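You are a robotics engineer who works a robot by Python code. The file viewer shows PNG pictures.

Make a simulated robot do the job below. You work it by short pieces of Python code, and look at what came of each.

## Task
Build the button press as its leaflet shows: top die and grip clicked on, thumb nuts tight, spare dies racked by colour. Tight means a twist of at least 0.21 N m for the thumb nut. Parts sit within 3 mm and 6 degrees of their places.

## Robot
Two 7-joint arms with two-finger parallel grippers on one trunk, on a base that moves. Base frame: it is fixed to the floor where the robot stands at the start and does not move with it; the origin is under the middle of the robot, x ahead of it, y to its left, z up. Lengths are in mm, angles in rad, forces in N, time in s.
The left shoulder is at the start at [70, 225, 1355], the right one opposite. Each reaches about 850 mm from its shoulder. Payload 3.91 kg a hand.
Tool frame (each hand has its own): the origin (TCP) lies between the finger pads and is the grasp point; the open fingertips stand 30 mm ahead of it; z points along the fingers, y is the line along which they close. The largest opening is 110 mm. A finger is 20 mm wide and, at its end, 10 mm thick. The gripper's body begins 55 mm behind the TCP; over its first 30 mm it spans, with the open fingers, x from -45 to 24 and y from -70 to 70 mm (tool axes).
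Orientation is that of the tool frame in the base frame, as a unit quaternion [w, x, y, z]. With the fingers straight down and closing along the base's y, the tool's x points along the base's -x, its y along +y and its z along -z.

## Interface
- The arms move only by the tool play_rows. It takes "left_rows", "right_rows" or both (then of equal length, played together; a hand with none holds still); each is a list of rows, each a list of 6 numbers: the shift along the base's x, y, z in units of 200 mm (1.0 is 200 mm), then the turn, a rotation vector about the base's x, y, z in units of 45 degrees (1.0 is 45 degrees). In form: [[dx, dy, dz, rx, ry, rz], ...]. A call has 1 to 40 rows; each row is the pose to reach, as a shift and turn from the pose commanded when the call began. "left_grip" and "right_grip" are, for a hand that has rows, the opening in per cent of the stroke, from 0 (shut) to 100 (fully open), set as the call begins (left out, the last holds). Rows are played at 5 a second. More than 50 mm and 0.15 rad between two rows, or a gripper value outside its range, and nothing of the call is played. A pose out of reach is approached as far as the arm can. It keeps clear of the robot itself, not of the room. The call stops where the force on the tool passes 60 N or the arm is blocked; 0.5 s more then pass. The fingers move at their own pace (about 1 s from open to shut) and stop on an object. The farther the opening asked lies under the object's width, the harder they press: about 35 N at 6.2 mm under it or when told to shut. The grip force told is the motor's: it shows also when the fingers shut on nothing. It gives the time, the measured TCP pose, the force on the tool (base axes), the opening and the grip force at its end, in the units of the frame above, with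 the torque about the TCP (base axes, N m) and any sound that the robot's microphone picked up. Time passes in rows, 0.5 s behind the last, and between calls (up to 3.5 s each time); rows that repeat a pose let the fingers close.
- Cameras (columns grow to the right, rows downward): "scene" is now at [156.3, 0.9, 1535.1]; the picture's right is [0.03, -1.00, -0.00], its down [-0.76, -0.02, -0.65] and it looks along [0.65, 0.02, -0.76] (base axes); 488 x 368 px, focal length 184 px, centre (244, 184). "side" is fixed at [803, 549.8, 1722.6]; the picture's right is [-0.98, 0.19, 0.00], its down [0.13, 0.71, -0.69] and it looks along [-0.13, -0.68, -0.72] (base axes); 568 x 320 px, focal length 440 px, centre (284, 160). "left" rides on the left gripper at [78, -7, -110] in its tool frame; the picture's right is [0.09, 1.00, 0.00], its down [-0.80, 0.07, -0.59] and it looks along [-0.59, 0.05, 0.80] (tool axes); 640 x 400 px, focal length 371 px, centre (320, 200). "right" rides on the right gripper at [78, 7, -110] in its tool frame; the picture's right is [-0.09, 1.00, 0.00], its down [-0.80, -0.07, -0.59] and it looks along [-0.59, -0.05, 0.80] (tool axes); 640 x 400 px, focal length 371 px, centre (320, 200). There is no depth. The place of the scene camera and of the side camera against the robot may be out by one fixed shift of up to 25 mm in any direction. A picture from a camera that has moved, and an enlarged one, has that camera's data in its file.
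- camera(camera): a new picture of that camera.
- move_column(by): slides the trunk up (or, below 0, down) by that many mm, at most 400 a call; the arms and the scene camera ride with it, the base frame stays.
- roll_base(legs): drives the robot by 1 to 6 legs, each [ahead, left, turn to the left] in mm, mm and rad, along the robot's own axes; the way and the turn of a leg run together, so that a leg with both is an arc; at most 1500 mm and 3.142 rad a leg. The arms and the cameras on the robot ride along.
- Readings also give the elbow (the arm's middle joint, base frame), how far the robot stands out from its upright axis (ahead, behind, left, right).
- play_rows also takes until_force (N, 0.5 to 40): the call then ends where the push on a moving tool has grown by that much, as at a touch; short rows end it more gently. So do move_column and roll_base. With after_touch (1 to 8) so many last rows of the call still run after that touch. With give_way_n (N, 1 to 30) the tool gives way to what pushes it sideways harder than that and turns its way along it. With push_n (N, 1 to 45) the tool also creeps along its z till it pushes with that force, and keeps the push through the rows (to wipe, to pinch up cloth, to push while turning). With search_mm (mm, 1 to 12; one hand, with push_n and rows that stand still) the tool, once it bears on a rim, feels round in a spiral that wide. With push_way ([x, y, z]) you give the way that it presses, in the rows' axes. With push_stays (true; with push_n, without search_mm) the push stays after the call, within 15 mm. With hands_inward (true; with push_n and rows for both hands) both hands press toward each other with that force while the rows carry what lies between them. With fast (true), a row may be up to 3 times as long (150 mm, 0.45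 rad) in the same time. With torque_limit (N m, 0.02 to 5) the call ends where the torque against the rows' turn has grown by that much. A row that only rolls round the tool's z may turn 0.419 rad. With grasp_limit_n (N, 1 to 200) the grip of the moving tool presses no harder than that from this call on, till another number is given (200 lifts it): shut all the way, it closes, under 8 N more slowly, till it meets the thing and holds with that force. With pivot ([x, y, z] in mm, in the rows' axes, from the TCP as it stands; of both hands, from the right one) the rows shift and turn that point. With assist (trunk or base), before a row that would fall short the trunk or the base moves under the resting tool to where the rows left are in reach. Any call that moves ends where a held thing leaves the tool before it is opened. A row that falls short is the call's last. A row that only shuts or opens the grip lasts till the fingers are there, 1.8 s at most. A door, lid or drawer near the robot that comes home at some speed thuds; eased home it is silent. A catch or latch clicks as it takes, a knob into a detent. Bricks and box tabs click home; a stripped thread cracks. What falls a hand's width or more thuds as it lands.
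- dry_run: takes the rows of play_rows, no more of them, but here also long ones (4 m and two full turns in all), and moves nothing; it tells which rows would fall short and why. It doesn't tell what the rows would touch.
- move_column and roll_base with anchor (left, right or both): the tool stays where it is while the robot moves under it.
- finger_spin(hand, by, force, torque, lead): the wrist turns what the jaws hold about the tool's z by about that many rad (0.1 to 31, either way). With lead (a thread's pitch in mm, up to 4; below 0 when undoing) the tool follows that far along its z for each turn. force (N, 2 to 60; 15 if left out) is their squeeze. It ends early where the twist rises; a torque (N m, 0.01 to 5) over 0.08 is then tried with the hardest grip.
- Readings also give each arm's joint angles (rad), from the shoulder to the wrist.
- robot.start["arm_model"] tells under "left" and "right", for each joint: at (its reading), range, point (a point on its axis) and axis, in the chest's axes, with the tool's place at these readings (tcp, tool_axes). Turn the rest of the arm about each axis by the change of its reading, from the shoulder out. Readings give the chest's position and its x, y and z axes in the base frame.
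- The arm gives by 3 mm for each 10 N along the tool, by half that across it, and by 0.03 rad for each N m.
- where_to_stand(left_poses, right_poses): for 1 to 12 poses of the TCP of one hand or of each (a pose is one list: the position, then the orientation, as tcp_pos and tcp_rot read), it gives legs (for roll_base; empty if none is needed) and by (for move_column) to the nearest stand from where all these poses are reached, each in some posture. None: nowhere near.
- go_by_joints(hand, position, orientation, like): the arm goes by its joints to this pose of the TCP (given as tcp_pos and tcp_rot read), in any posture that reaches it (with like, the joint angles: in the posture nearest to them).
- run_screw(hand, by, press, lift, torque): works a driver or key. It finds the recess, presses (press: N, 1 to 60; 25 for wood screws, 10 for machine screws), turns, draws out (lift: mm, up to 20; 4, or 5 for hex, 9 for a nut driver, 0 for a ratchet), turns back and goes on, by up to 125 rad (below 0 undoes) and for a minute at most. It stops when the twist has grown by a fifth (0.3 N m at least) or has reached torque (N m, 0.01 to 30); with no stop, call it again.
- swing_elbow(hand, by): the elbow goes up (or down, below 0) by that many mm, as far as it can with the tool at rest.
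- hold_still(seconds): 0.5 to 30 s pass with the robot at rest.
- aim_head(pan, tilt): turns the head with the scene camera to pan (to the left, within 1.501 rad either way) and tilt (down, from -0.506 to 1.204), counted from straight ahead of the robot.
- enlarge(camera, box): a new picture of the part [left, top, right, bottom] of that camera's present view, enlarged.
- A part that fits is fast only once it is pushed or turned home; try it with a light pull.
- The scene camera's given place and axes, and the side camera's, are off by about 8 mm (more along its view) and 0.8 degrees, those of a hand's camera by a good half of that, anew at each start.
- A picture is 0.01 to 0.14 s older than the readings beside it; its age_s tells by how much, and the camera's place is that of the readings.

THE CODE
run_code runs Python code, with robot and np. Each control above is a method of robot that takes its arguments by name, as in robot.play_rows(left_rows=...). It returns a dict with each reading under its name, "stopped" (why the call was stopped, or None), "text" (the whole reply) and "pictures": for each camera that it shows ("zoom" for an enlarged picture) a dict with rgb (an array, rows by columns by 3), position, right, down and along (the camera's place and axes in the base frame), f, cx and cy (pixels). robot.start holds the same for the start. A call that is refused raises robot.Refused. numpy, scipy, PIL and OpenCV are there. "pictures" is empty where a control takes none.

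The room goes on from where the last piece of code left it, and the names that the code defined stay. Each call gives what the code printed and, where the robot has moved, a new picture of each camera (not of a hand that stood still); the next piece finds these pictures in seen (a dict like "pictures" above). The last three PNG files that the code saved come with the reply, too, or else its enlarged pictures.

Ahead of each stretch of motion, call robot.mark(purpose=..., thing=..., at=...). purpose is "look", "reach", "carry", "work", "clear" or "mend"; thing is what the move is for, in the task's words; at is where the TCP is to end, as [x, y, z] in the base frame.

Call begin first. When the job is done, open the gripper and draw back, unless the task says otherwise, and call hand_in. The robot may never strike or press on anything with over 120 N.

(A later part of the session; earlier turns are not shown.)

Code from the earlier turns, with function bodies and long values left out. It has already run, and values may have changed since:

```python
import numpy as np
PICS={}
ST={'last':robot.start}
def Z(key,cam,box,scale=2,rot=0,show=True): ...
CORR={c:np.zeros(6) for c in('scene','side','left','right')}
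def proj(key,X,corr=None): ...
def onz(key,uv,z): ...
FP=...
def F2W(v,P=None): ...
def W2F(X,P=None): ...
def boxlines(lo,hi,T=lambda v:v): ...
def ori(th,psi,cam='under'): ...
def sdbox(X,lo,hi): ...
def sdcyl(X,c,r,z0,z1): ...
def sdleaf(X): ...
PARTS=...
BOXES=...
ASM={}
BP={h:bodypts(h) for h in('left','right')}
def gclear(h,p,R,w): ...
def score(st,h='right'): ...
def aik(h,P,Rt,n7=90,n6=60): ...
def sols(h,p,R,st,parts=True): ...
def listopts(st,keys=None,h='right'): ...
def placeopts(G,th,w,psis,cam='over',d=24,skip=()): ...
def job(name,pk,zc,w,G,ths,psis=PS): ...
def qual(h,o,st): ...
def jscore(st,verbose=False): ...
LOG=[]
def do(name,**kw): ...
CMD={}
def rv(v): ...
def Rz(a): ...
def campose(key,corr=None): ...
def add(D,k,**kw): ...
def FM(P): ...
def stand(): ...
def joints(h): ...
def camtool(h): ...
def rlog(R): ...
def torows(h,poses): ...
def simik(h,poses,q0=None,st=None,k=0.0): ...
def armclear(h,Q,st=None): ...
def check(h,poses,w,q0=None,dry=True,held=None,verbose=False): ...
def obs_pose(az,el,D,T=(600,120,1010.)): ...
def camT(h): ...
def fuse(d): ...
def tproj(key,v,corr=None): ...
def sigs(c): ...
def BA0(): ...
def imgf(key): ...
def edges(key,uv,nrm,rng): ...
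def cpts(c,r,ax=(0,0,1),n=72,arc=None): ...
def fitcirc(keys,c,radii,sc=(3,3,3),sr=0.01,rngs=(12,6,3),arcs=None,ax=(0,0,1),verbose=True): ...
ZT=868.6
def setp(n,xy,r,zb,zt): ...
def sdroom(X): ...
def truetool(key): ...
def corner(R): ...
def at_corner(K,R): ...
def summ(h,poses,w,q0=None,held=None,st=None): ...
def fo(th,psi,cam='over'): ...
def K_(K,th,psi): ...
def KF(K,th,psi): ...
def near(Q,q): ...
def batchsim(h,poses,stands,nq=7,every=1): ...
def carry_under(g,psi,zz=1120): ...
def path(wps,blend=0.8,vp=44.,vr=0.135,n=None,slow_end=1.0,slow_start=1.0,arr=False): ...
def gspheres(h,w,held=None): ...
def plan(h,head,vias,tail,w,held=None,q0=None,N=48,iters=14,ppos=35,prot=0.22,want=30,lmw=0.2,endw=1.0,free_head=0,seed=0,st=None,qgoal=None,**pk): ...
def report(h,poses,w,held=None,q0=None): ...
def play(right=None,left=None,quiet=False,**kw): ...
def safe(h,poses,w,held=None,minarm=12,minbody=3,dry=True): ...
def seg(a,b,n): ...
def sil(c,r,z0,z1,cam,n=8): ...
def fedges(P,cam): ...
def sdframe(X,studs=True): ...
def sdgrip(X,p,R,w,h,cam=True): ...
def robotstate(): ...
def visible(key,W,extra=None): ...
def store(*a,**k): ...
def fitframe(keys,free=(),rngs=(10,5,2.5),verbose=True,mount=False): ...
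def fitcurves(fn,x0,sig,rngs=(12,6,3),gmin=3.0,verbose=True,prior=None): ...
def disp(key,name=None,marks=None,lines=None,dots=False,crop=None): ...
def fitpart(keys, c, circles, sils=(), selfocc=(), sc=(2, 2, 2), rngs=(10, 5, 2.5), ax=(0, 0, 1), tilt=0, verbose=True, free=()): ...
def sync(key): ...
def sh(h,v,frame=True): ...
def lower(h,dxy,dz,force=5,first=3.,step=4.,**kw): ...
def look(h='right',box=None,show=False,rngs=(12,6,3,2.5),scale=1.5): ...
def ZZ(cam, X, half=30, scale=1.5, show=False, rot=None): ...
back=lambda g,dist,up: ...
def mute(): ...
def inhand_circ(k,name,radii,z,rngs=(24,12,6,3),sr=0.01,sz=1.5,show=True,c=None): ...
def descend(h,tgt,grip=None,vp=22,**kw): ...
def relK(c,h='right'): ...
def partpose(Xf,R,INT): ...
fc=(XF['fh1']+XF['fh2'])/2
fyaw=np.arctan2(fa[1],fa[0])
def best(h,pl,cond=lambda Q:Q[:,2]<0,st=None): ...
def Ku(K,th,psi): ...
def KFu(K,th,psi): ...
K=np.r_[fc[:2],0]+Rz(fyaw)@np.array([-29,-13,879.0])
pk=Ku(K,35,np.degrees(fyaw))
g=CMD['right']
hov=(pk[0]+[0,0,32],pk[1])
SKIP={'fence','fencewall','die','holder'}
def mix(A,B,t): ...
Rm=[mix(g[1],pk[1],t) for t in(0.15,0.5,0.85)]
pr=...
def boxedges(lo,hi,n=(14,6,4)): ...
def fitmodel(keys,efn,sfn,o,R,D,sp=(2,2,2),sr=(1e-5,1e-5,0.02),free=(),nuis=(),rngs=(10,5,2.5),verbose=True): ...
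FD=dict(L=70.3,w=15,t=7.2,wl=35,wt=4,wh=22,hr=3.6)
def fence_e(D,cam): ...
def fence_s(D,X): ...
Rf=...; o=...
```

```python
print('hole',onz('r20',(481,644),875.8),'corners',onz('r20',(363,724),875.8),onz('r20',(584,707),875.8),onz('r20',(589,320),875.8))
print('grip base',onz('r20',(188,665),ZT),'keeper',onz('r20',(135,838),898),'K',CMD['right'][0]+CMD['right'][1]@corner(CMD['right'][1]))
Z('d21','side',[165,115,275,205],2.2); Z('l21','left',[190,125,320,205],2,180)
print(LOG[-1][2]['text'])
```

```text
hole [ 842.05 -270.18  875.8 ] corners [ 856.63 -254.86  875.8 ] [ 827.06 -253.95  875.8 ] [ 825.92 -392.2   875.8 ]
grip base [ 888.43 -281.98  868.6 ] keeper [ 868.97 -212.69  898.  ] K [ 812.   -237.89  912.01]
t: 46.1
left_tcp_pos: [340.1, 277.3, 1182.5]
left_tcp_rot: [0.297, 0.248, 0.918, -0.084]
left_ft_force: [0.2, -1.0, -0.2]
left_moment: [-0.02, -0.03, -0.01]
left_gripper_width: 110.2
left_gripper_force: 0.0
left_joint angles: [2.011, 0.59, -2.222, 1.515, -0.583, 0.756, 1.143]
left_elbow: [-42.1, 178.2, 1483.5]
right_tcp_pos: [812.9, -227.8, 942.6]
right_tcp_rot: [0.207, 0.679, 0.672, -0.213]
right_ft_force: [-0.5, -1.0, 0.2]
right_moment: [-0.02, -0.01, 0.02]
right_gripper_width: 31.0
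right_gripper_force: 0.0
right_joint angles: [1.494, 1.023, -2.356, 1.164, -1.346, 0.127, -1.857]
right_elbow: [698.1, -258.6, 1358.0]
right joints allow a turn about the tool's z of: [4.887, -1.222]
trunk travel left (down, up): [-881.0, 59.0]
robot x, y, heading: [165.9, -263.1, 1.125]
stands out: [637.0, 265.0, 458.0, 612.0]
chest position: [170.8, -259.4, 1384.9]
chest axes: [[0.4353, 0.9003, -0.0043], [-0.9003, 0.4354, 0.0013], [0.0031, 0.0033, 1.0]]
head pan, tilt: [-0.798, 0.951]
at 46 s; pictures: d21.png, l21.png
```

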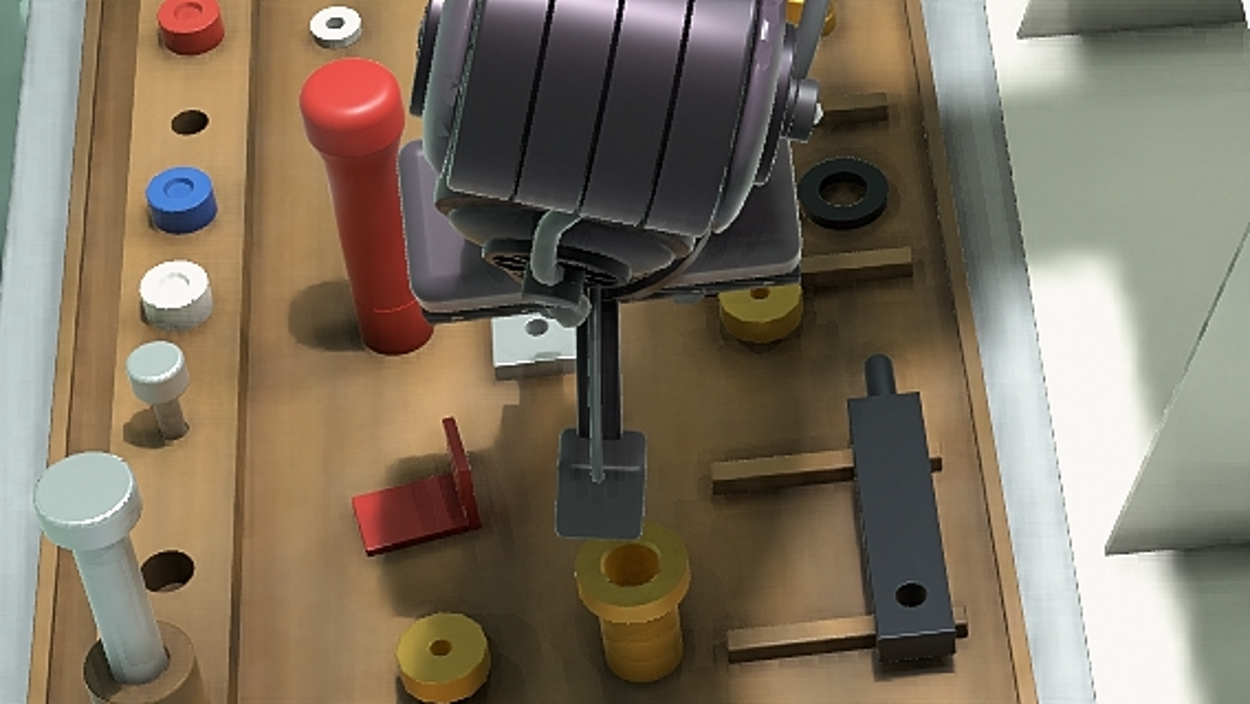

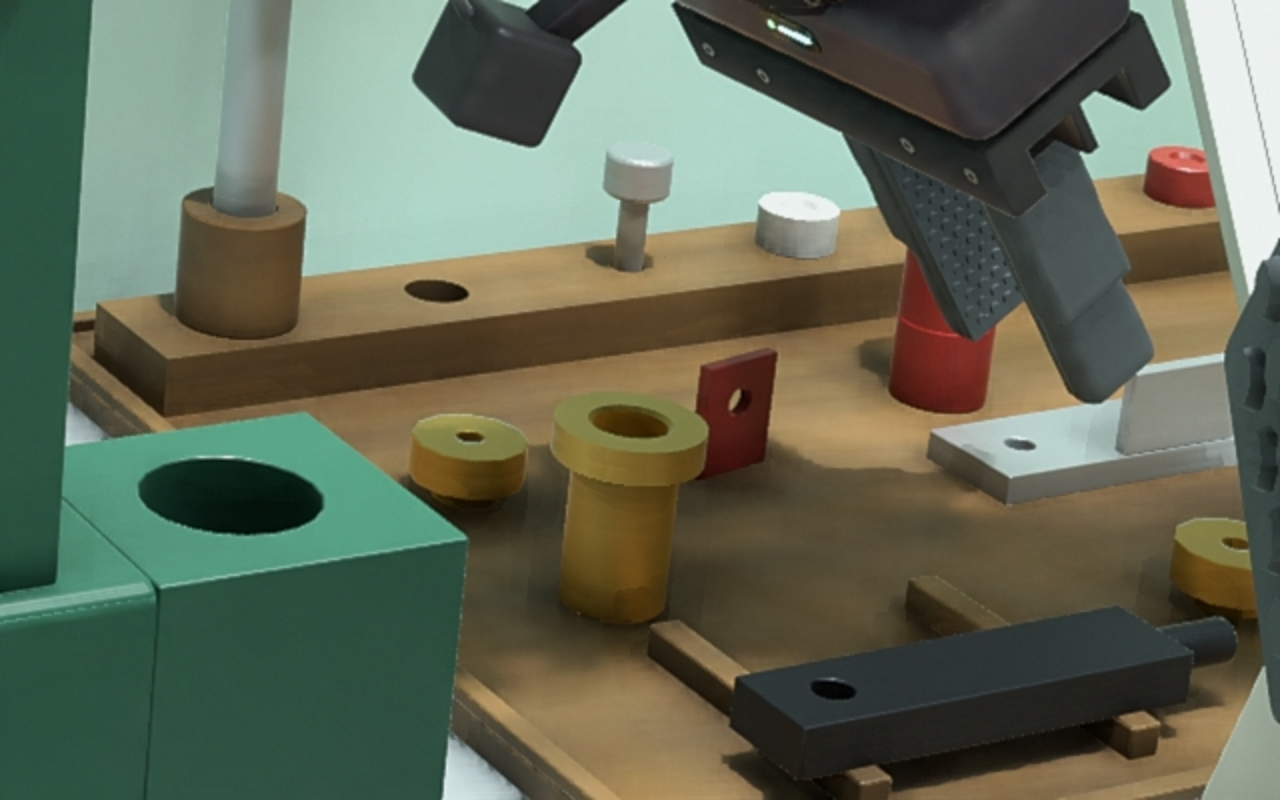

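```python
kl=look('left'); CORR[PICS['r20']['stop']]=np.zeros(6); sync('r20')
o,Rf=fitmodel(['r20','l21','d21'],fence_e,fence_s,(841.3,-324.2,875.8),Rz(np.radians(-90.7)),FD,nuis=[PICS['r20']['stop']],rngs=(14,8,4,2.5))
fyaw=np.arctan2(Rf[1,0],Rf[0,0]); print(o,np.degrees(fyaw),CORR[PICS['r20']['stop']]); sync('r20')
disp('r20',dots=True,crop=(250,200,800,850))
SKIP={'grip'}; gc=fitpart(['d21','d2','l7'],(889,-283,ZT),[(0.3,12.4)],sils=[(12.6,2,18),(12.8,25,80)],selfocc=[(12.4,0.5,90)],sc=(3,3,1),rngs=(12,6,3)); print('grip',gc); disp('l7',dots=True,crop=(950,80,1350,650))
PARTS['grip'][:2]=gc[:2]; BOXES['fence']=[o+[-15.5,-70,-7.2],o+[15.5,70,0]]; BOXES['fencewall']=[o+[-15.5,-34,0],o+[-11,34,22]]
SKIP={'fence','fencewall'}
for cam in('under','over'):
 for th,a in((35,-31),(38,-31),(41,-31),(44,-30)):
    K=o+Rf@np.array([a,-13,3]); pk=at_corner(K,ori(th,np.degrees(fyaw),cam)); b,f=gclear('right',*pk,16)
    print(cam,th,a,'pick',b.round(),f.round(),best('right',pk),best('right',(pk[0]+[0,0,40],pk[1])))
```

```text
fit: pts 392 strong 373 inl 354 rms px 0.46
   ('left', 13) [-0.47  0.51  0.86] [-0.11 -0.06 -0.01]
sync left [ 0.01 -0.01 -0.01] [-0.  0. -0.]
sync right [ 0.6  -0.03  0.19] [-0.01 -0.02  0.02]
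  fit: pts 269 strong 263 inl 238 rms px 0.47
[ 841.91 -325.58  875.71] -90.6659471727987 [-0.1   0.53  0.16 -0.   -0.   -0.  ]
sync right [-0.19 -0.33  0.48] [-0.02  0.02 -0.01]
  fit: pts 194 strong 194 inl 158 rms px 0.55
grip [ 889.59 -285.44  868.08]
under 35 -31 pick [121. 212.  -5.  70.] [137. 287.  22.  10.] (array([ 1.32,  1.08, -2.29,  1.05, -1.25,  0.1 , -1.96]), 62, np.float64(0.22)) (array([ 1.47,  1.17, -2.3 ,  1.16, -1.35,  0.03, -1.98]), 59, np.float64(0.12))
under 38 -31 pick [119. 208.  -0.  63.] [136. 283.  22.  10.] (array([ 1.33,  1.  , -2.38,  1.  , -1.25,  0.17, -1.94]), 55, np.float64(0.18)) (array([ 1.49,  1.09, -2.4 ,  1.12, -1.34,  0.1 , -1.95]), 61, np.float64(0.12))
under 41 -31 pick [117. 203.   4.  55.] [136. 279.  22.  10.] (array([ 1.27,  0.95, -2.34,  0.92, -1.31,  0.17, -1.96]), 53, np.float64(0.16)) (array([ 1.48,  1.01, -2.48,  1.08, -1.34,  0.17, -1.93]), 62, np.float64(0.08))
under 44 -30 pick [116. 200.   4.  48.] [136. 276.  22.  10.] (array([ 1.26,  0.87, -2.41,  0.85, -1.32,  0.24, -1.95]), 55, np.float64(0.15)) (array([ 1.42,  0.97, -2.44,  1.01, -1.39,  0.17, -1.95]), 60, np.float64(0.08))
over 35 -31 pick [121. 254.  -5.  62.] [137. 287.  22.  10.] (array([ 1.32,  1.08, -2.29,  1.04, -1.25,  0.1 ,  1.18]), 62, np.float64(0.21)) (array([ 1.5 ,  1.16, -2.36,  1.17, -1.34,  0.06,  1.18]), 61, np.float64(0.13))
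over 38 -31 pick [119. 246.  -0.  58.] [136. 283.  22.  10.] (array([ 1.33,  1.  , -2.38,  1.  , -1.26,  0.17,  1.2 ]), 55, np.float64(0.18)) (array([ 1.48,  1.09, -2.4 ,  1.12, -1.35,  0.1 ,  1.19]), 62, np.float64(0.11))
over 41 -31 pick [117. 237.   4.  54.] [136. 279.  22.  10.] (array([ 1.27,  0.95, -2.34,  0.91, -1.31,  0.17,  1.18]), 53, np.float64(0.15)) (array([ 1.48,  1.01, -2.48,  1.08, -1.35,  0.17,  1.21]), 62, np.float64(0.08))
over 44 -30 pick [116. 229.   8.  49.] [136. 276.  22.  10.] (array([ 1.25,  0.87, -2.41,  0.85, -1.33,  0.24,  1.19]), 54, np.float64(0.14)) (array([ 1.42,  0.97, -2.44,  1.01, -1.4 ,  0.17,  1.19]), 60, np.float64(0.07))
at 46 s; pictures: r20.png, l7.png
```

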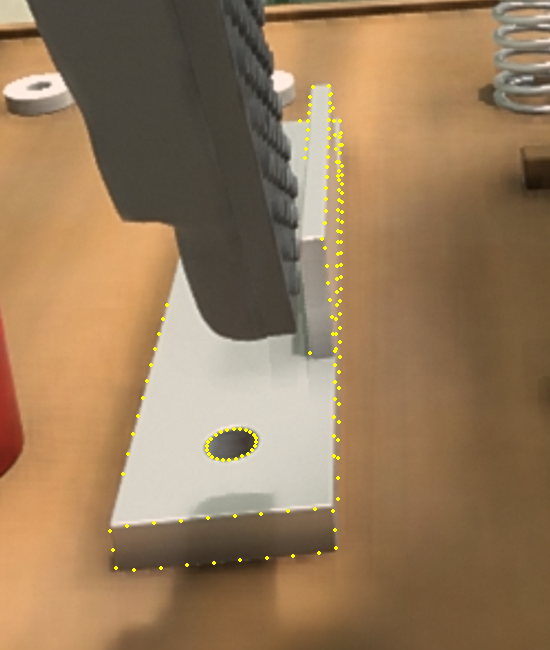

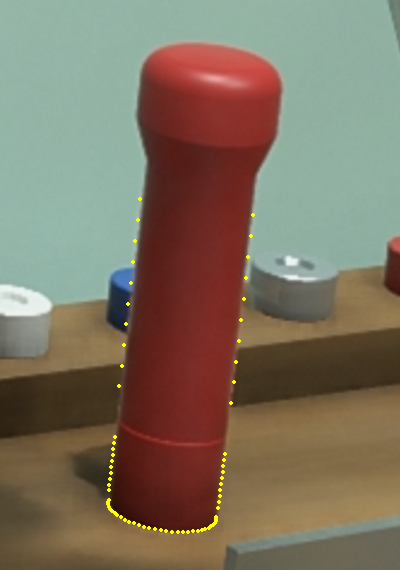

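```python
for th in(36,38,40,42):
  for a in(-33,-35,-37):
    K=o+Rf@np.array([a,-13,3]); pk=at_corner(K,ori(th,np.degrees(fyaw),'under')); X=BP['right']@pk[1].T+pk[0]
    print(th,a,{n:round(float(sdcyl(X,PARTS[n][:2],*PARTS[n][2:]).min()),1) for n in('grip','bush')},'keeper',round(float(sdbox(X,*BOXES['keeper2']).min())),'place',gclear('right',*KFu((a,62,42),th,0),14)[0][1].round())
```

```text
36 -33 {'grip': -1.2, 'bush': 24.7} keeper 45 place 19.0
36 -35 {'grip': 0.7, 'bush': 24.5} keeper 44 place 21.0
36 -37 {'grip': 2.7, 'bush': 24.3} keeper 43 place 23.0
38 -33 {'grip': 1.7, 'bush': 19.5} keeper 42 place 22.0
38 -35 {'grip': 3.7, 'bush': 19.4} keeper 41 place 24.0
38 -37 {'grip': 5.7, 'bush': 19.4} keeper 41 place 26.0
40 -33 {'grip': 4.7, 'bush': 14.4} keeper 39 place 26.0
40 -35 {'grip': 6.7, 'bush': 14.4} keeper 39 place 28.0
40 -37 {'grip': 8.6, 'bush': 14.4} keeper 38 place 30.0
42 -33 {'grip': 7.6, 'bush': 9.3} keeper 36 place 29.0
42 -35 {'grip': 9.6, 'bush': 9.3} keeper 36 place 31.0
42 -37 {'grip': 11.6, 'bush': 9.3} keeper 35 place 33.0
at 46 s; pictures: none, as the robot has not moved
```

```python
K=o+Rf@np.array([-34.5,-13,3]); pk=at_corner(K,ori(41,np.degrees(fyaw),'under'))
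pre=(pk[0]+Rf@np.array([-18,0,12]),pk[1]); pr=path([CMD['right'],pre,pk],vp=18,slow_end=1.6); print(safe('right',pr,20,minbody=6,dry=False))
robot.mark(purpose='reach',thing='fence',at=pk[0].tolist())
r=play(right=pr,right_grip=17)
Z('r22','right',[220,0,460,250],1.6,180); sync('r22'); SKIP={'fence','fencewall'}
o2,Rf2=fitmodel(['r22'],fence_e,fence_s,o,Rf,FD,sp=(2,2,1.2),sr=(.003,.003,.01),rngs=(12,8,4,2.5)); p,R=CMD['right']
print(o2,np.degrees(np.arctan2(Rf2[1,0],Rf2[0,0])),'K in fence',(p+R@corner(R)-o2)@Rf2,'yaw diff',np.degrees(np.arcsin(R[:,1]@Rf2[:,0])),'roll',np.degrees(R[2,1])); disp('r22',dots=True)
```

```text
body[leaf,frame,parts,room] [112. 186.   8.  55.] fing [127. 248.  20.  10.]
{'n': 6, 'err': 0.0, 'arm': 55, 'at': 5, 'lm': 0.13, 'j': 5, 'lat': 0, 'dq': 0.07, 'qend': array([ 1.29,  0.92, -2.41,  0.92, -1.28,  0.22, -1.93]), 'el': array([ 684., -234., 1319.])}
right 6 rows, dt 1.6 pos [ 831.5 -277.7  908.7] err [2.05 1.09 0.79] [-0.07 -0.13 -0.15]  F [-1.1 -0.3  0.7] M [0.02, -0.01, -0.02] w 18.9 gf 0.0 
  q [ 1.28  0.94 -2.34  0.94 -1.31  0.16 -1.94] elbow [687.9, -241.7, 1318.0] armclear [53.]
sync right [ 1.79 -0.08  0.37] [-0.07 -0.07 -0.22]
  fit: pts 128 strong 125 inl 108 rms px 0.44
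[ 842.7  -324.39  876.37] -90.71614817695495 K in fence [-33.3  -11.82   2.85] yaw diff 0.18838530339846193 roll 0.08953243771914174
at 48 s; pictures: scene, right, side, r22.png
```

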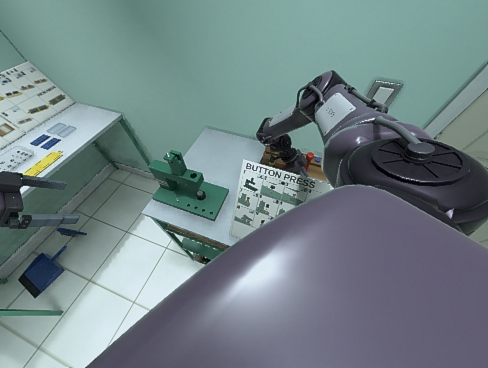

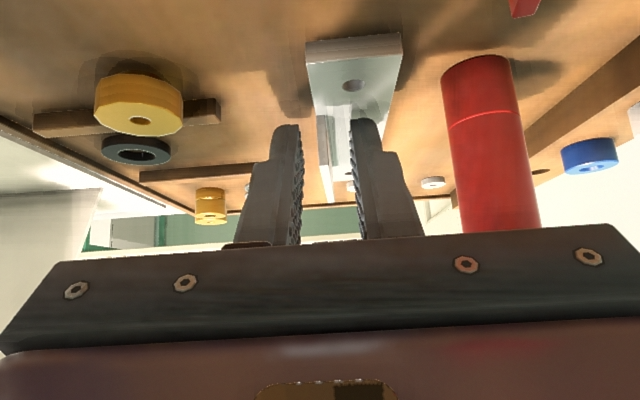

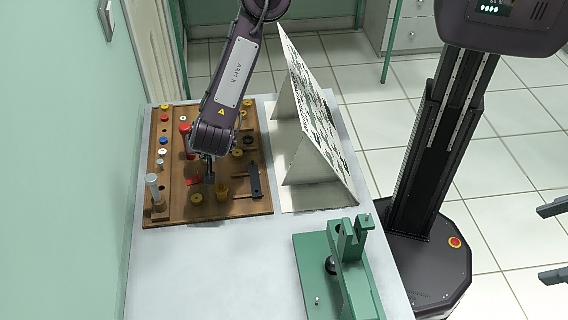

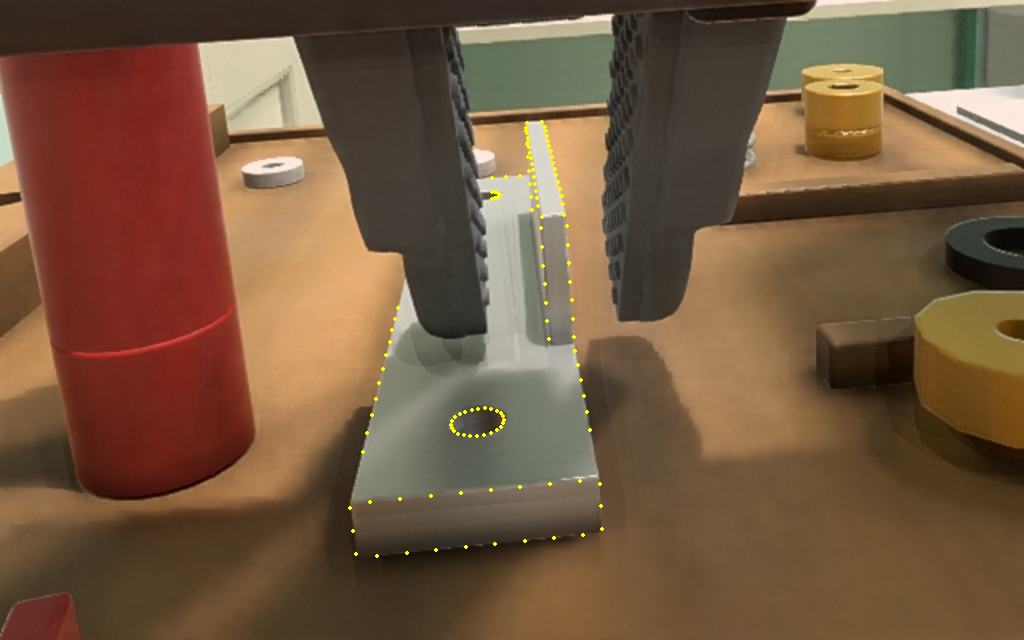

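```python
ST['other']='left'
def sdother(X):
    h=ST['other']; p,R=CMD[h]; T=(X-p)@R; w=ST['last'][h+'_gripper_width']
    return np.minimum(np.minimum(sdbox(T,(-13,-w/2-15,-60),(13,w/2+15,30)),sdbox(T,(-45,-58,-240),(45,58,-54))),sdbox(T,(35,-22,-142),(103,22,-100)))
_sdleaf=sdleaf
def sdleaf(X): return np.minimum(_sdleaf(X),sdother(X)) if ST.get('useother',True) else _sdleaf(X)
_visible=visible
def visible(*a,**k):
    ST['useother']=False
    try: return _visible(*a,**k)
    finally: ST['useother']=True
g=(CMD['right'][0]+Rf2[:,1]*-1.1,CMD['right'][1]); robot.mark(purpose='reach',thing='fence',at=g[0].tolist())
r=play(right=[g,g],right_grip=0)
Z('r23','right',[220,0,460,250],1.6,180,show=False); sync('r23')
o2,Rf2=fitmodel(['r23'],fence_e,fence_s,o2,Rf2,FD,sp=(2,2,1.2),sr=(.005,.005,.01),rngs=(12,8,4,2.5)); g=CMD['right']; p,R=g
INT=(o2-p)@R; INR=R.T@Rf2; print('K in fence',(p+R@corner(R)-o2)@Rf2,np.degrees(rlog(Rf2)))
HELD=[(*(INT+INR@np.array([a,b,-3.6])),6.5) for a in(-66,-44,-22,0,22,44,66) for b in(-10,10)]+[(*(INT+INR@np.array([a,-13,16])),7) for a in(0,28)]
def objpose(Xf,Rf=np.eye(3)):
    Rt=Rz(FP['yaw'])@Rf@INR.T; return (F2W(Xf)-Rt@INT,Rt)
BOXES.pop('fence'); BOXES.pop('fencewall'); SKIP=set()
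hov=objpose((0,75,7.2+33))
pr=plan('right',[g,(g[0]+[-3,6,22],g[1]),(g[0]+[-14,40,75],g[1])],[objpose((200,-190,190),Rz(-1.2)),objpose((60,-110,215),Rz(-0.8)),objpose((-15,-75,110),Rz(-0.3))],[objpose((-3,-30,52),Rz(-0.05)),objpose((0,40,46)),hov],4,HELD,iters=24,prot=0.25,lmw=0.1,slow_end=1.4,slow_start=1.6,vp=40)
print(safe('right',pr,4,HELD,dry=False)); mute()
```

```text
right 2 rows, dt 0.8 pos [ 829.6 -277.6  907. ] err [-0.74  1.15 -1.37] [0.11 0.06 0.14]  F [-0.2 -0.2  0.2] M [0.05, 0.02, -0.06] w 3.5 gf 35.3 
  q [ 1.28  0.95 -2.34  0.95 -1.31  0.16 -1.93] elbow [687.5, -246.4, 1320.7] armclear [54.]
sync right [-0.07  0.99 -0.76] [0.08 0.07 0.05]
  fit: pts 70 strong 68 inl 60 rms px 0.44
K in fence [-34.37 -12.96   2.43] [ -0.08  -0.11 -90.69]
cost 66.7 {'n': 22, 'err': 0.0, 'arm': 14, 'at': 21, 'lm': 0.0, 'j': 5, 'lat': 2, 'dq': 0.22, 'qend': array([ 1.47, -0.08, -2.36,  1.01, -1.34, -0.21, -2.33]), 'el': array([ 491.,  -16., 1341.])}
body[leaf,frame,parts,room] [29. 29. 12. 66.] fing [62. 20. 29. 20.] held [63.  9. 16.  8.]
{'n': 22, 'err': 0.0, 'arm': 14, 'at': 21, 'lm': 0.0, 'j': 5, 'lat': 2, 'dq': 0.22, 'qend': array([ 1.47, -0.08, -2.36,  1.01, -1.34, -0.21, -2.33]), 'el': array([ 491.,  -16., 1341.])}
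at 49 s; pictures: scene, right, side, m.png
```

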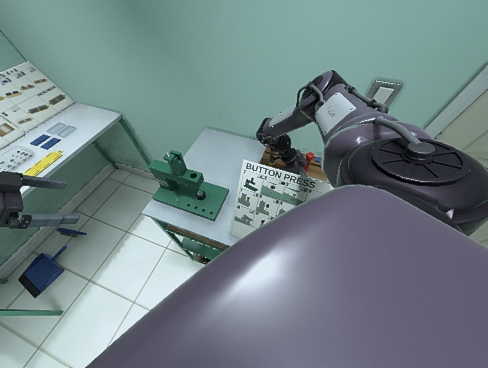

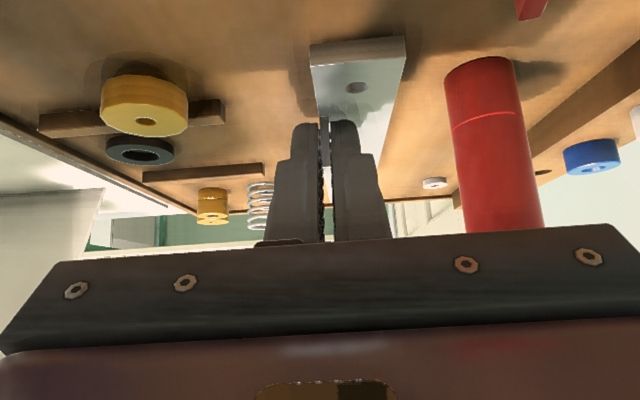

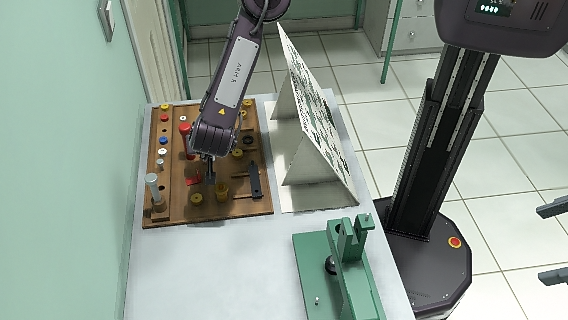

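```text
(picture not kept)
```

```python
L0=CMD['left']; pc,Rc=camtool('left'); T=F2W((0,30,110)); v=T-(L0[0]+L0[1]@pc); v/=np.linalg.norm(v); L1=(L0[0]-75*v,L0[1]); CMD['left']=L1
pr=plan('right',[g,(g[0]+[-3,6,22],g[1]),(g[0]+[-14,40,75],g[1])],ST['vias'],[objpose((-3,-30,52),Rz(-0.05)),objpose((0,40,46)),hov],4,HELD,iters=14,ppos=20,prot=0.12,lmw=0.1,slow_end=1.4,slow_start=1.6,vp=40)
print(safe('right',pr,4,HELD,dry=False),summ('right',pr+[objpose((0,75,7.2))],4)); CMD['left']=L0
pl=path([L0,L1],n=8); pl+= [L1]*(len(pr)-8)
for h,pp in(('right',pr),('left',pl)): print(robot.dry_run(**{h+'_rows':torows(h,pp)})['text'])
robot.mark(purpose='carry',thing='fence',at=hov[0].tolist())
ST['held']=HELD; r=play(right=pr,left=pl)
k=look(box=[100,0,540,260]); kl=look('left'); p,R=CMD['right']; o0=p+R@INT; R0=R@INR; print('from grasp',W2F(o0),np.degrees(rlog(Rz(-FP['yaw'])@R0)))
ks=[k,ZZ('left',o0,55,2),ZZ('side',F2W((54,75,25)),30,1.5)]
o3,R3=fitmodel(ks,fence_e,fence_s,o0,R0,FD,sp=(2,2,2),sr=(.01,.02,.01),rngs=(12,8,4,2.5)); print('fit',W2F(o3),np.degrees(rlog(Rz(-FP['yaw'])@R3)),[W2F(o3+R3@[s*54,0,-7.2]) for s in(-1,1)])
for kk in ks: disp(kk,dots=True)
```

```text
cost 40.0 {'n': 22, 'err': 0.0, 'arm': 54, 'at': 0, 'lm': 0.0, 'j': 5, 'lat': 2, 'dq': 0.21, 'qend': array([ 1.49, -0.1 , -2.42,  1.02, -1.31, -0.15, -2.31]), 'el': array([ 485.,  -13., 1346.])}
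body[leaf,frame,parts,room] [28. 29. 12. 66.] fing [60. 20. 29. 20.] held [55.  9. 16.  8.]
{'n': 22, 'err': 0.0, 'arm': 54, 'at': 0, 'lm': 0.0, 'j': 5, 'lat': 2, 'dq': 0.21, 'qend': array([ 1.49, -0.1 , -2.42,  1.02, -1.31, -0.15, -2.31]), 'el': array([ 485.,  -13., 1346.])} {'n': 23, 'err': 0.0, 'arm': 54, 'at': 0, 'lm': 0.0, 'j': 5, 'lat': 2, 'dq': 0.21, 'qend': array([ 1.39, -0.14, -2.46,  0.9 , -1.27, -0.15, -2.33]), 'el': array([ 472.,  -14., 1318.])}
every row is in reach
every row is in reach
right 22 rows, dt 5.6 pos [555.3 169.1 955.2] err [-0.84  1.23 -0.04] [ 0.18  0.12 -0.07]  F [ 0.4 -0.5 -1.4] M [0.0, 0.07, -0.02] w 3.4 gf 34.9 
  q [ 1.49 -0.1  -2.4   1.04 -1.33 -0.18 -2.29] elbow [490.2, -13.1, 1348.8] armclear [10.]
left 22 rows, dt 5.6 pos [ 281.5  308.2 1217.9] err [-0.41 -0.06  0.07] [-0.04 -0.07  0.01]  F [ 0.7 -0.1  0.2] M [-0.04, -0.01, 0.01] w 110.2 gf 0.1 
  q [ 2.09  0.7  -2.23  1.49 -0.74  0.86  0.98] elbow [-76.2, 167.6, 1494.0] armclear [-92.]
  fit: pts 61 strong 58 inl 53 rms px 0.28
   ('right', 16) [-0.15 -0.44 -0.28] [ 0.02 -0.01 -0.01]
sync right [-1.24  0.38 -0.82] [ 0.17  0.07 -0.06]
  fit: pts 178 strong 176 inl 167 rms px 0.39
   ('left', 16) [-0.34  0.12 -0.09] [-0.03 -0.05 -0.03]
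sync left [-0.34  0.41 -0.18] [-0.07 -0.07 -0.03]
from grasp [-1.37 75.51 39.35] [ 0.19  0.09 -0.07]
  fit: pts 286 strong 280 inl 219 rms px 0.54
fit [-1.18 75.4  39.08] [-0.05  0.28 -0.28] [array([-55.21,  75.65,  32.14]), array([52.78, 75.13, 31.61])]
at 54 s; pictures: scene, right, left, side, r113.png, l115.png, d116.png
```

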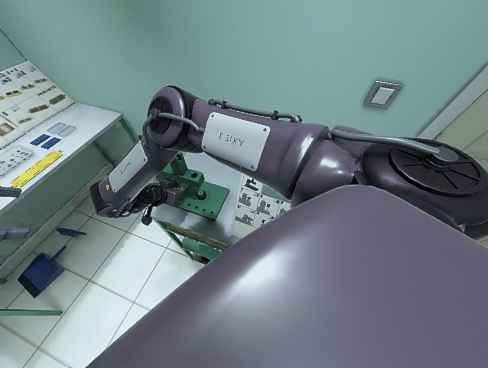

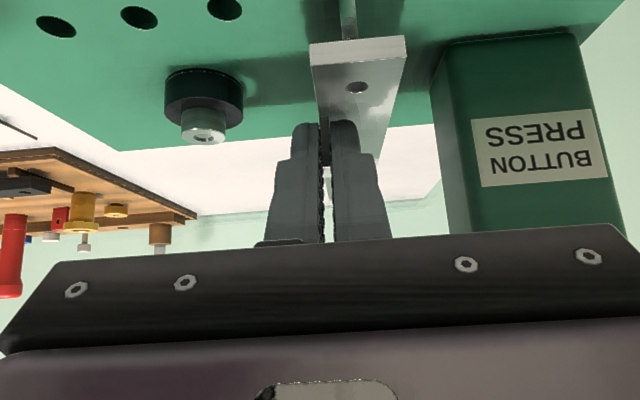

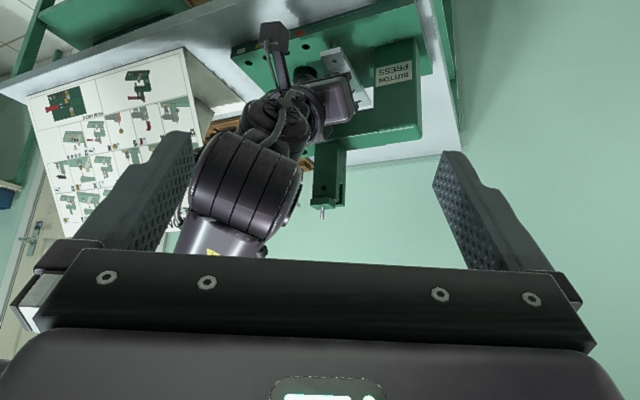

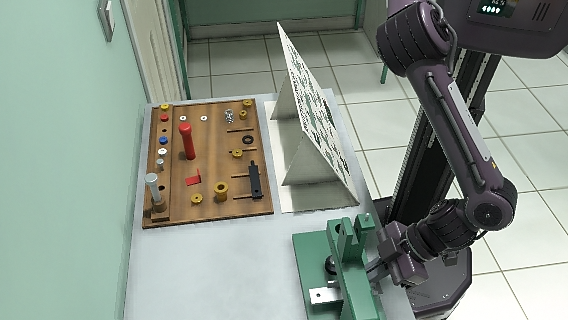

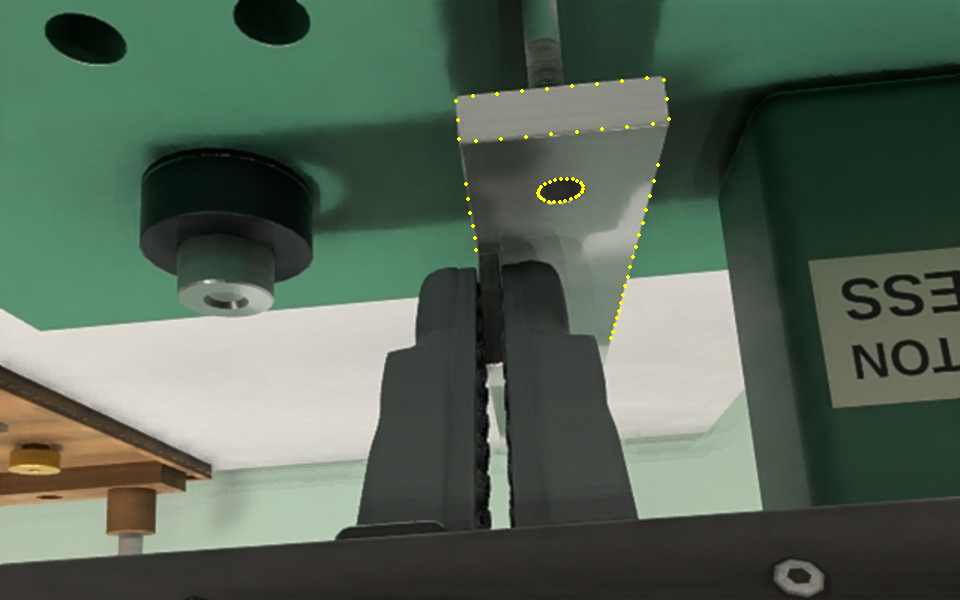

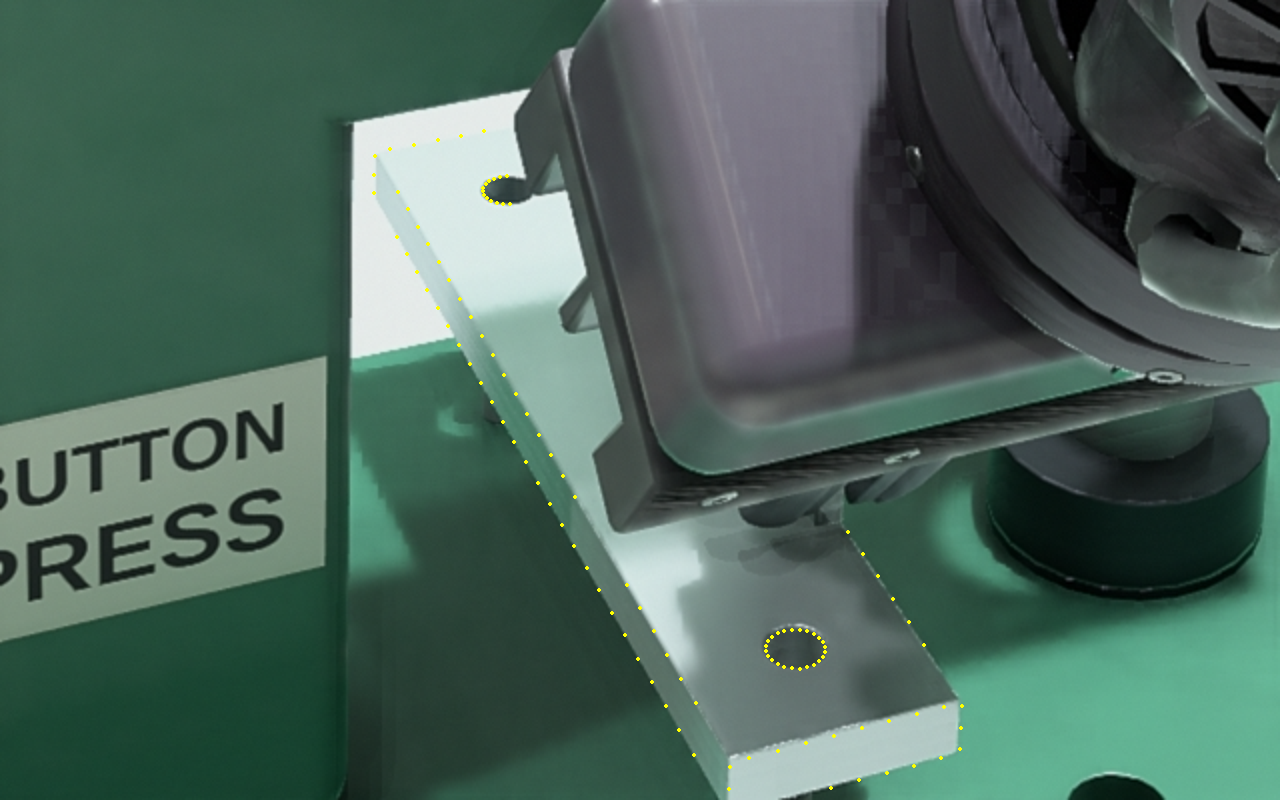

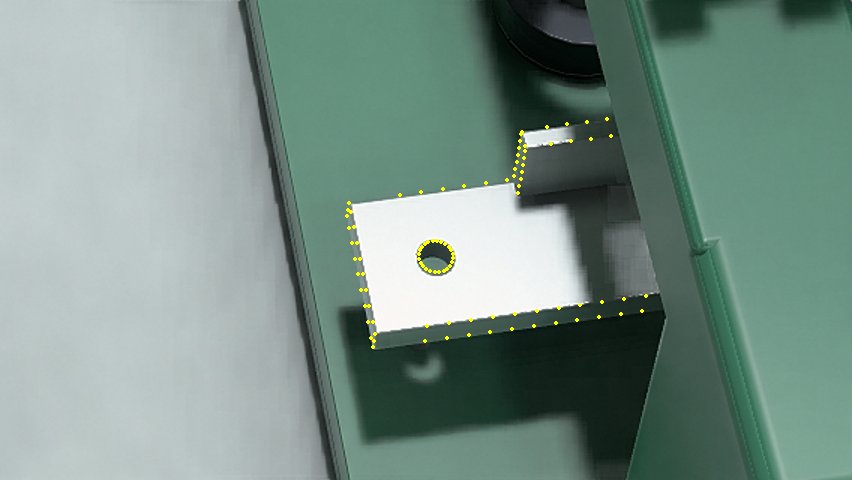

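```python
p,R=CMD['right']; dR=Rz(np.radians(0.2)); CM=CMD['right']; t=F2W((0,74.93,W2F(o3)[2])); g=(t+dR@(p-o3),dR@R)
poses=[(g[0]+[0,0,-z],g[1]) for z in(2,4,6.5,9,12,16,20,24,28,31,34)]
robot.mark(purpose='carry',thing='fence',at=poses[-1][0].tolist())
r=play(right=poses,until_force=6)
k=look(); p,R=CMD['right']; print('fence centre',W2F(p+R@INT)); kk=ZZ('left',p+R@INT,55,1.5,show=True); kk=ZZ('side',F2W((54,75,10)),30,1.2,show=True)
```

```text
right 11 rows, dt 3.0 pos [556.  168.3 922.2] err [-0.02  0.59  1.78] [-0.14 -0.33  0.13] reset F [-0.6 -1.5 -0.6] M [-0.01, -0.01, -0.01] w 3.4 gf 35.0 
  q [ 1.38 -0.11 -2.37  0.91 -1.31 -0.25 -2.36] elbow [487.2, -18.7, 1316.0] armclear [97.]
  >> stopped in row 11 (right hand): the force on the tool changed by as much as was asked; the commanded pose now lies on the row's line, as far along as the tool got ["stopped in row 11 (right hand): the force on the tool changed by as much as was asked; the commanded pose now lies on the row's line, as far along as the tool got"]
  fit: pts 78 strong 77 inl 71 rms px 0.38
   ('right', 17) [-0.64  0.37  0.26] [-0.05  0.01 -0.04]
sync right [ 0.73 -1.08  0.82] [-0.06 -0.04  0.  ]
fence centre [ 0.7  74.58  8.21]
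at 57 s; pictures: scene, right, side, l118.png, d119.png
```

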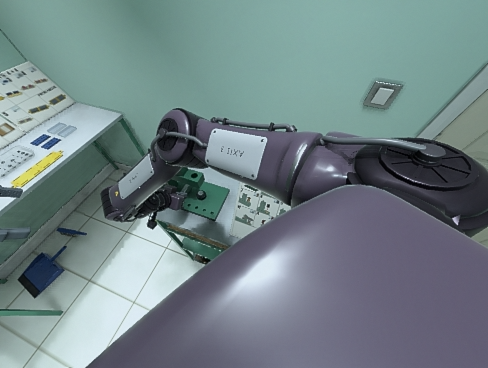

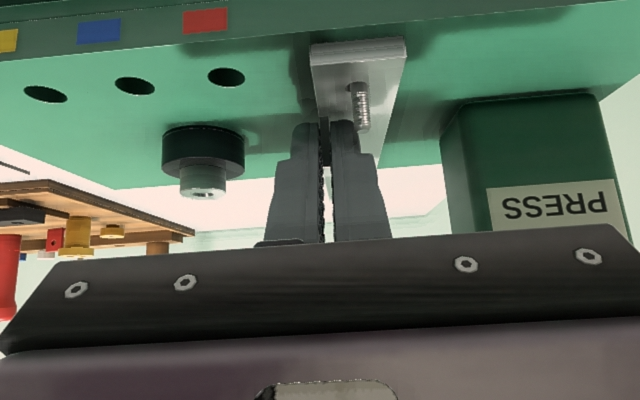

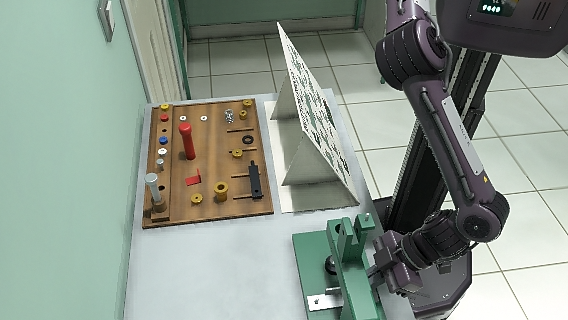

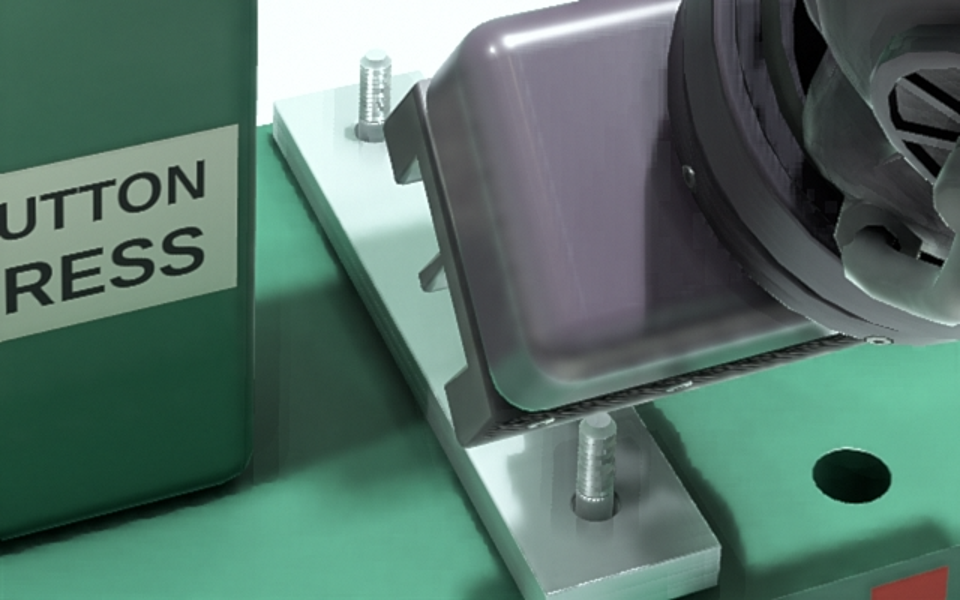

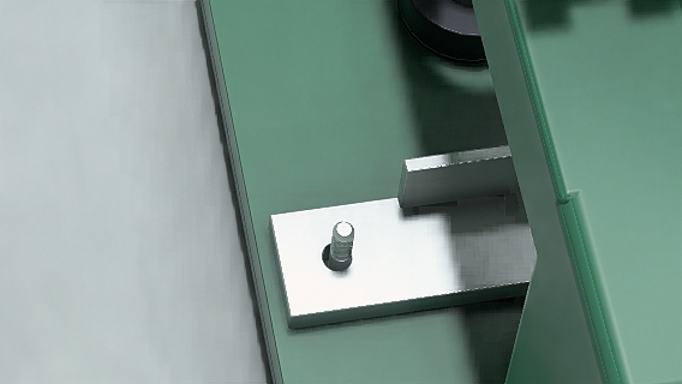

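```python
ASM['fence']=[(-70,60,0),(70.5,90,7.2)]; ASM['wall']=[(-33.8,60,0),(34.3,64,29.2)]; ST['held']=[]
def travel(h,head,vias,tail,w,purpose,thing,grip=None,held=None,wait=True,minbody=4,minfing=None,**kw):
    kw.setdefault('iters',20); kw.setdefault('prot',0.3); kw.setdefault('lmw',0.1); kw.setdefault('slow_end',1.4); kw.setdefault('slow_start',1.6)
    pr=plan(h,head,vias,tail,w,held,**kw)
    if grip is not None and wait: pr=[head[0]]+pr
    s=safe(h,pr,w,held,dry=False,minbody=minbody); ST['pr']=pr
    b,f=np.array([gclear(h,p,R,w) for p,R in pr[3:-3]]).transpose(1,0,2); assert f.min()>(3 if minfing is None else minfing),(f.min(0),f.min(1).argmin())
    t=robot.dry_run(**{h+'_rows':torows(h,pr)})['text']; assert 'every row is in reach' in t,t
    robot.mark(purpose=purpose,thing=thing,at=pr[-1][0].tolist()); a={h:pr}
    if grip is not None: a[h+'_grip']=grip
    r=play(**a); print('  posture off plan by',abs(joints(h)-s['qend']).max().round(2)); return r
g=CMD['right']; SKIP={'wall','fence'}
hov=K_((*PARTS['wash1'][:2],ZT+32),30,20)
Rm=[mix(g[1],hov[1],t) for t in(0.2,0.5,0.8)]; print([np.degrees(np.arctan2(R[1,0],R[0,0])).round() for R in [g[1]]+Rm+[hov[1]]])
def roll(R,deg): return R@Rz(np.radians(deg))
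vias=[(np.array([520,70,1070.]),roll(ori(42,10,'under'),35)),(np.array([700,30,1120.]),roll(ori(42,25,'under'),95)),(np.array([830,-230,1090.]),roll(ori(35,22,'under'),160))]
r=travel('right',[g,(g[0]+[-4,0,30],g[1]),(g[0]+[-35,-25,60],g[1])],vias,[(hov[0]+[-8,0,60],hov[1]),hov],16,'reach','washer',grip=14,iters=24)
k=ZZ('right',np.r_[PARTS['wash1'][:2],874],half=30,scale=1); sync(k); x=inhand_circ(k,'wash1',[9.1,3.6],873.6,sr=0.5,sz=0.5)
```

```text
[np.float64(179.0), np.float64(140.0), np.float64(97.0), np.float64(55.0), np.float64(20.0)]
cost 24.5 {'n': 31, 'err': 0.0, 'arm': 48, 'at': 19, 'lm': 0.03, 'j': 5, 'lat': 2, 'dq': 0.22, 'qend': array([ 1.99,  2.32, -2.32,  1.35, -0.57, -0.09, -1.78]), 'el': array([ 531., -551., 1293.])}
body[leaf,frame,parts,room] [50. 28. 78. 78.] fing [80.  3. 25. 30.]
right 32 rows, dt 8.1 pos [ 900.2 -439.   933. ] err [-0.3   2.4   1.42] [-0.1  -0.26  0.1 ]  F [ 0.2 -0.1  0.9] M [-0.02, -0.01, -0.03] w 14.8 gf 0.1 
  q [ 2.01  2.35 -2.31  1.37 -0.58 -0.12 -1.81] elbow [522.9, -555.5, 1288.7] armclear [59.]
  posture off plan by 0.03
sync right [-1.22  0.75  0.69] [-0.07 -0.2  -0.01]
  fit: pts 144 strong 138 inl 129 rms px 0.22
wash1 [ 906.28 -440.25  873.59    8.94    3.54] moved by [-0.17 -1.02]
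at 65 s; pictures: scene, right, side, r120.png
```

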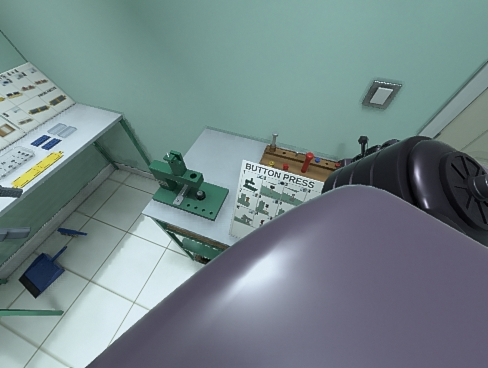

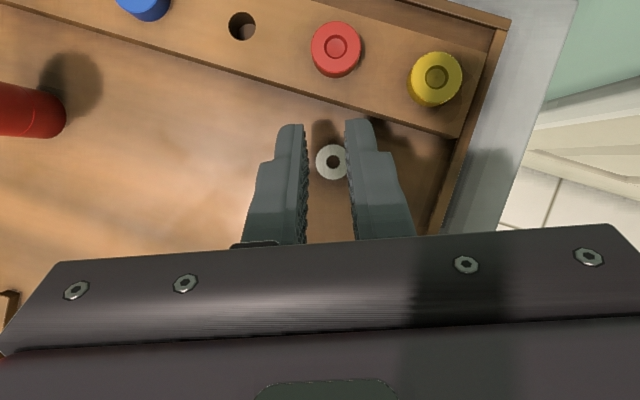

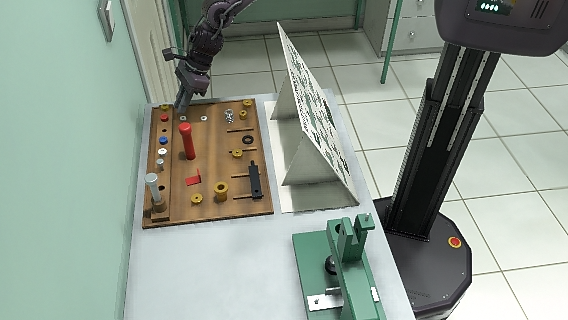

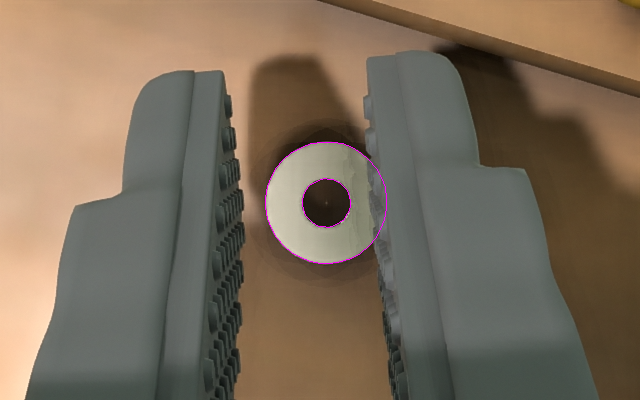

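```python
R=CMD['right'][1]; f=np.r_[R[:2,2]/np.linalg.norm(R[:2,2]),0]
gr=at_corner(np.r_[x[:2],ZT]-0.8*f,R); SKIP={'wash1'}; print(gclear('right',gr[0]+[0,0,1],R,27),summ('right',path([CMD['right'],gr]),27))
poses=[(gr[0]+[0,0,z],R) for z in(26,21,16,11,7,4.5,2.5,1,-0.5,-2)]
robot.mark(purpose='reach',thing='washer',at=gr[0].tolist())
r=play(right=poses+[(gr[0]+[0,0,-1.3],R)],right_grip=24.5,until_force=3,after_touch=1)
k=ZZ('right',x[:3],half=30,scale=1); sync(k); x2=inhand_circ(k,'wash1',[8.94,3.54],873.6,sr=0.005,sz=3,c=x[:3]); print(relK(x2[:3]),CMD['right'][0]+CMD['right'][1]@corner(R))
```

```text
(array([145.64, 447.55,  56.58,  59.39]), array([199.35, 475.17,   4.2 ,   0.93])) {'n': 2, 'err': 0.0, 'arm': 40, 'at': 1, 'lm': 0.14, 'j': 3, 'lat': 1, 'dq': 0.06, 'qend': array([ 2.1 ,  2.33, -2.42,  1.26, -0.53, -0.09, -1.85]), 'el': array([ 533., -542., 1272.])}
right 11 rows, dt 2.8 pos [ 901.4 -441.6  898.9] err [1.96 1.05 0.64] [ 0.02 -0.01 -0.01] reset F [-0.1  0.   0.7] M [-0.01, 0.01, 0.02] w 27.2 gf 0.0 
  q [ 2.1   2.33 -2.44  1.26 -0.51 -0.09 -1.84] elbow [533.6, -545.0, 1275.6] armclear [39.]
  >> stopped in row 11 (right hand): the force on the tool changed by as much as was asked; the commanded pose now lies on the row's line, as far along as the tool got ["stopped in row 11 (right hand): the force on the tool changed by as much as was asked; the commanded pose now lies on the row's line, as far along as the tool got"]
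sync right [-0.4  -1.   -0.03] [-0.02  0.05 -0.04]
  fit: pts 144 strong 144 inl 144 rms px 0.46
wash1 [ 906.74 -440.59  873.6     8.94    3.54] moved by [ 0.29 -1.36]
[-0.35  0.    5.7 ] [ 907.07 -440.48  867.9 ]
at 68 s; pictures: scene, right, side, r121.png
```

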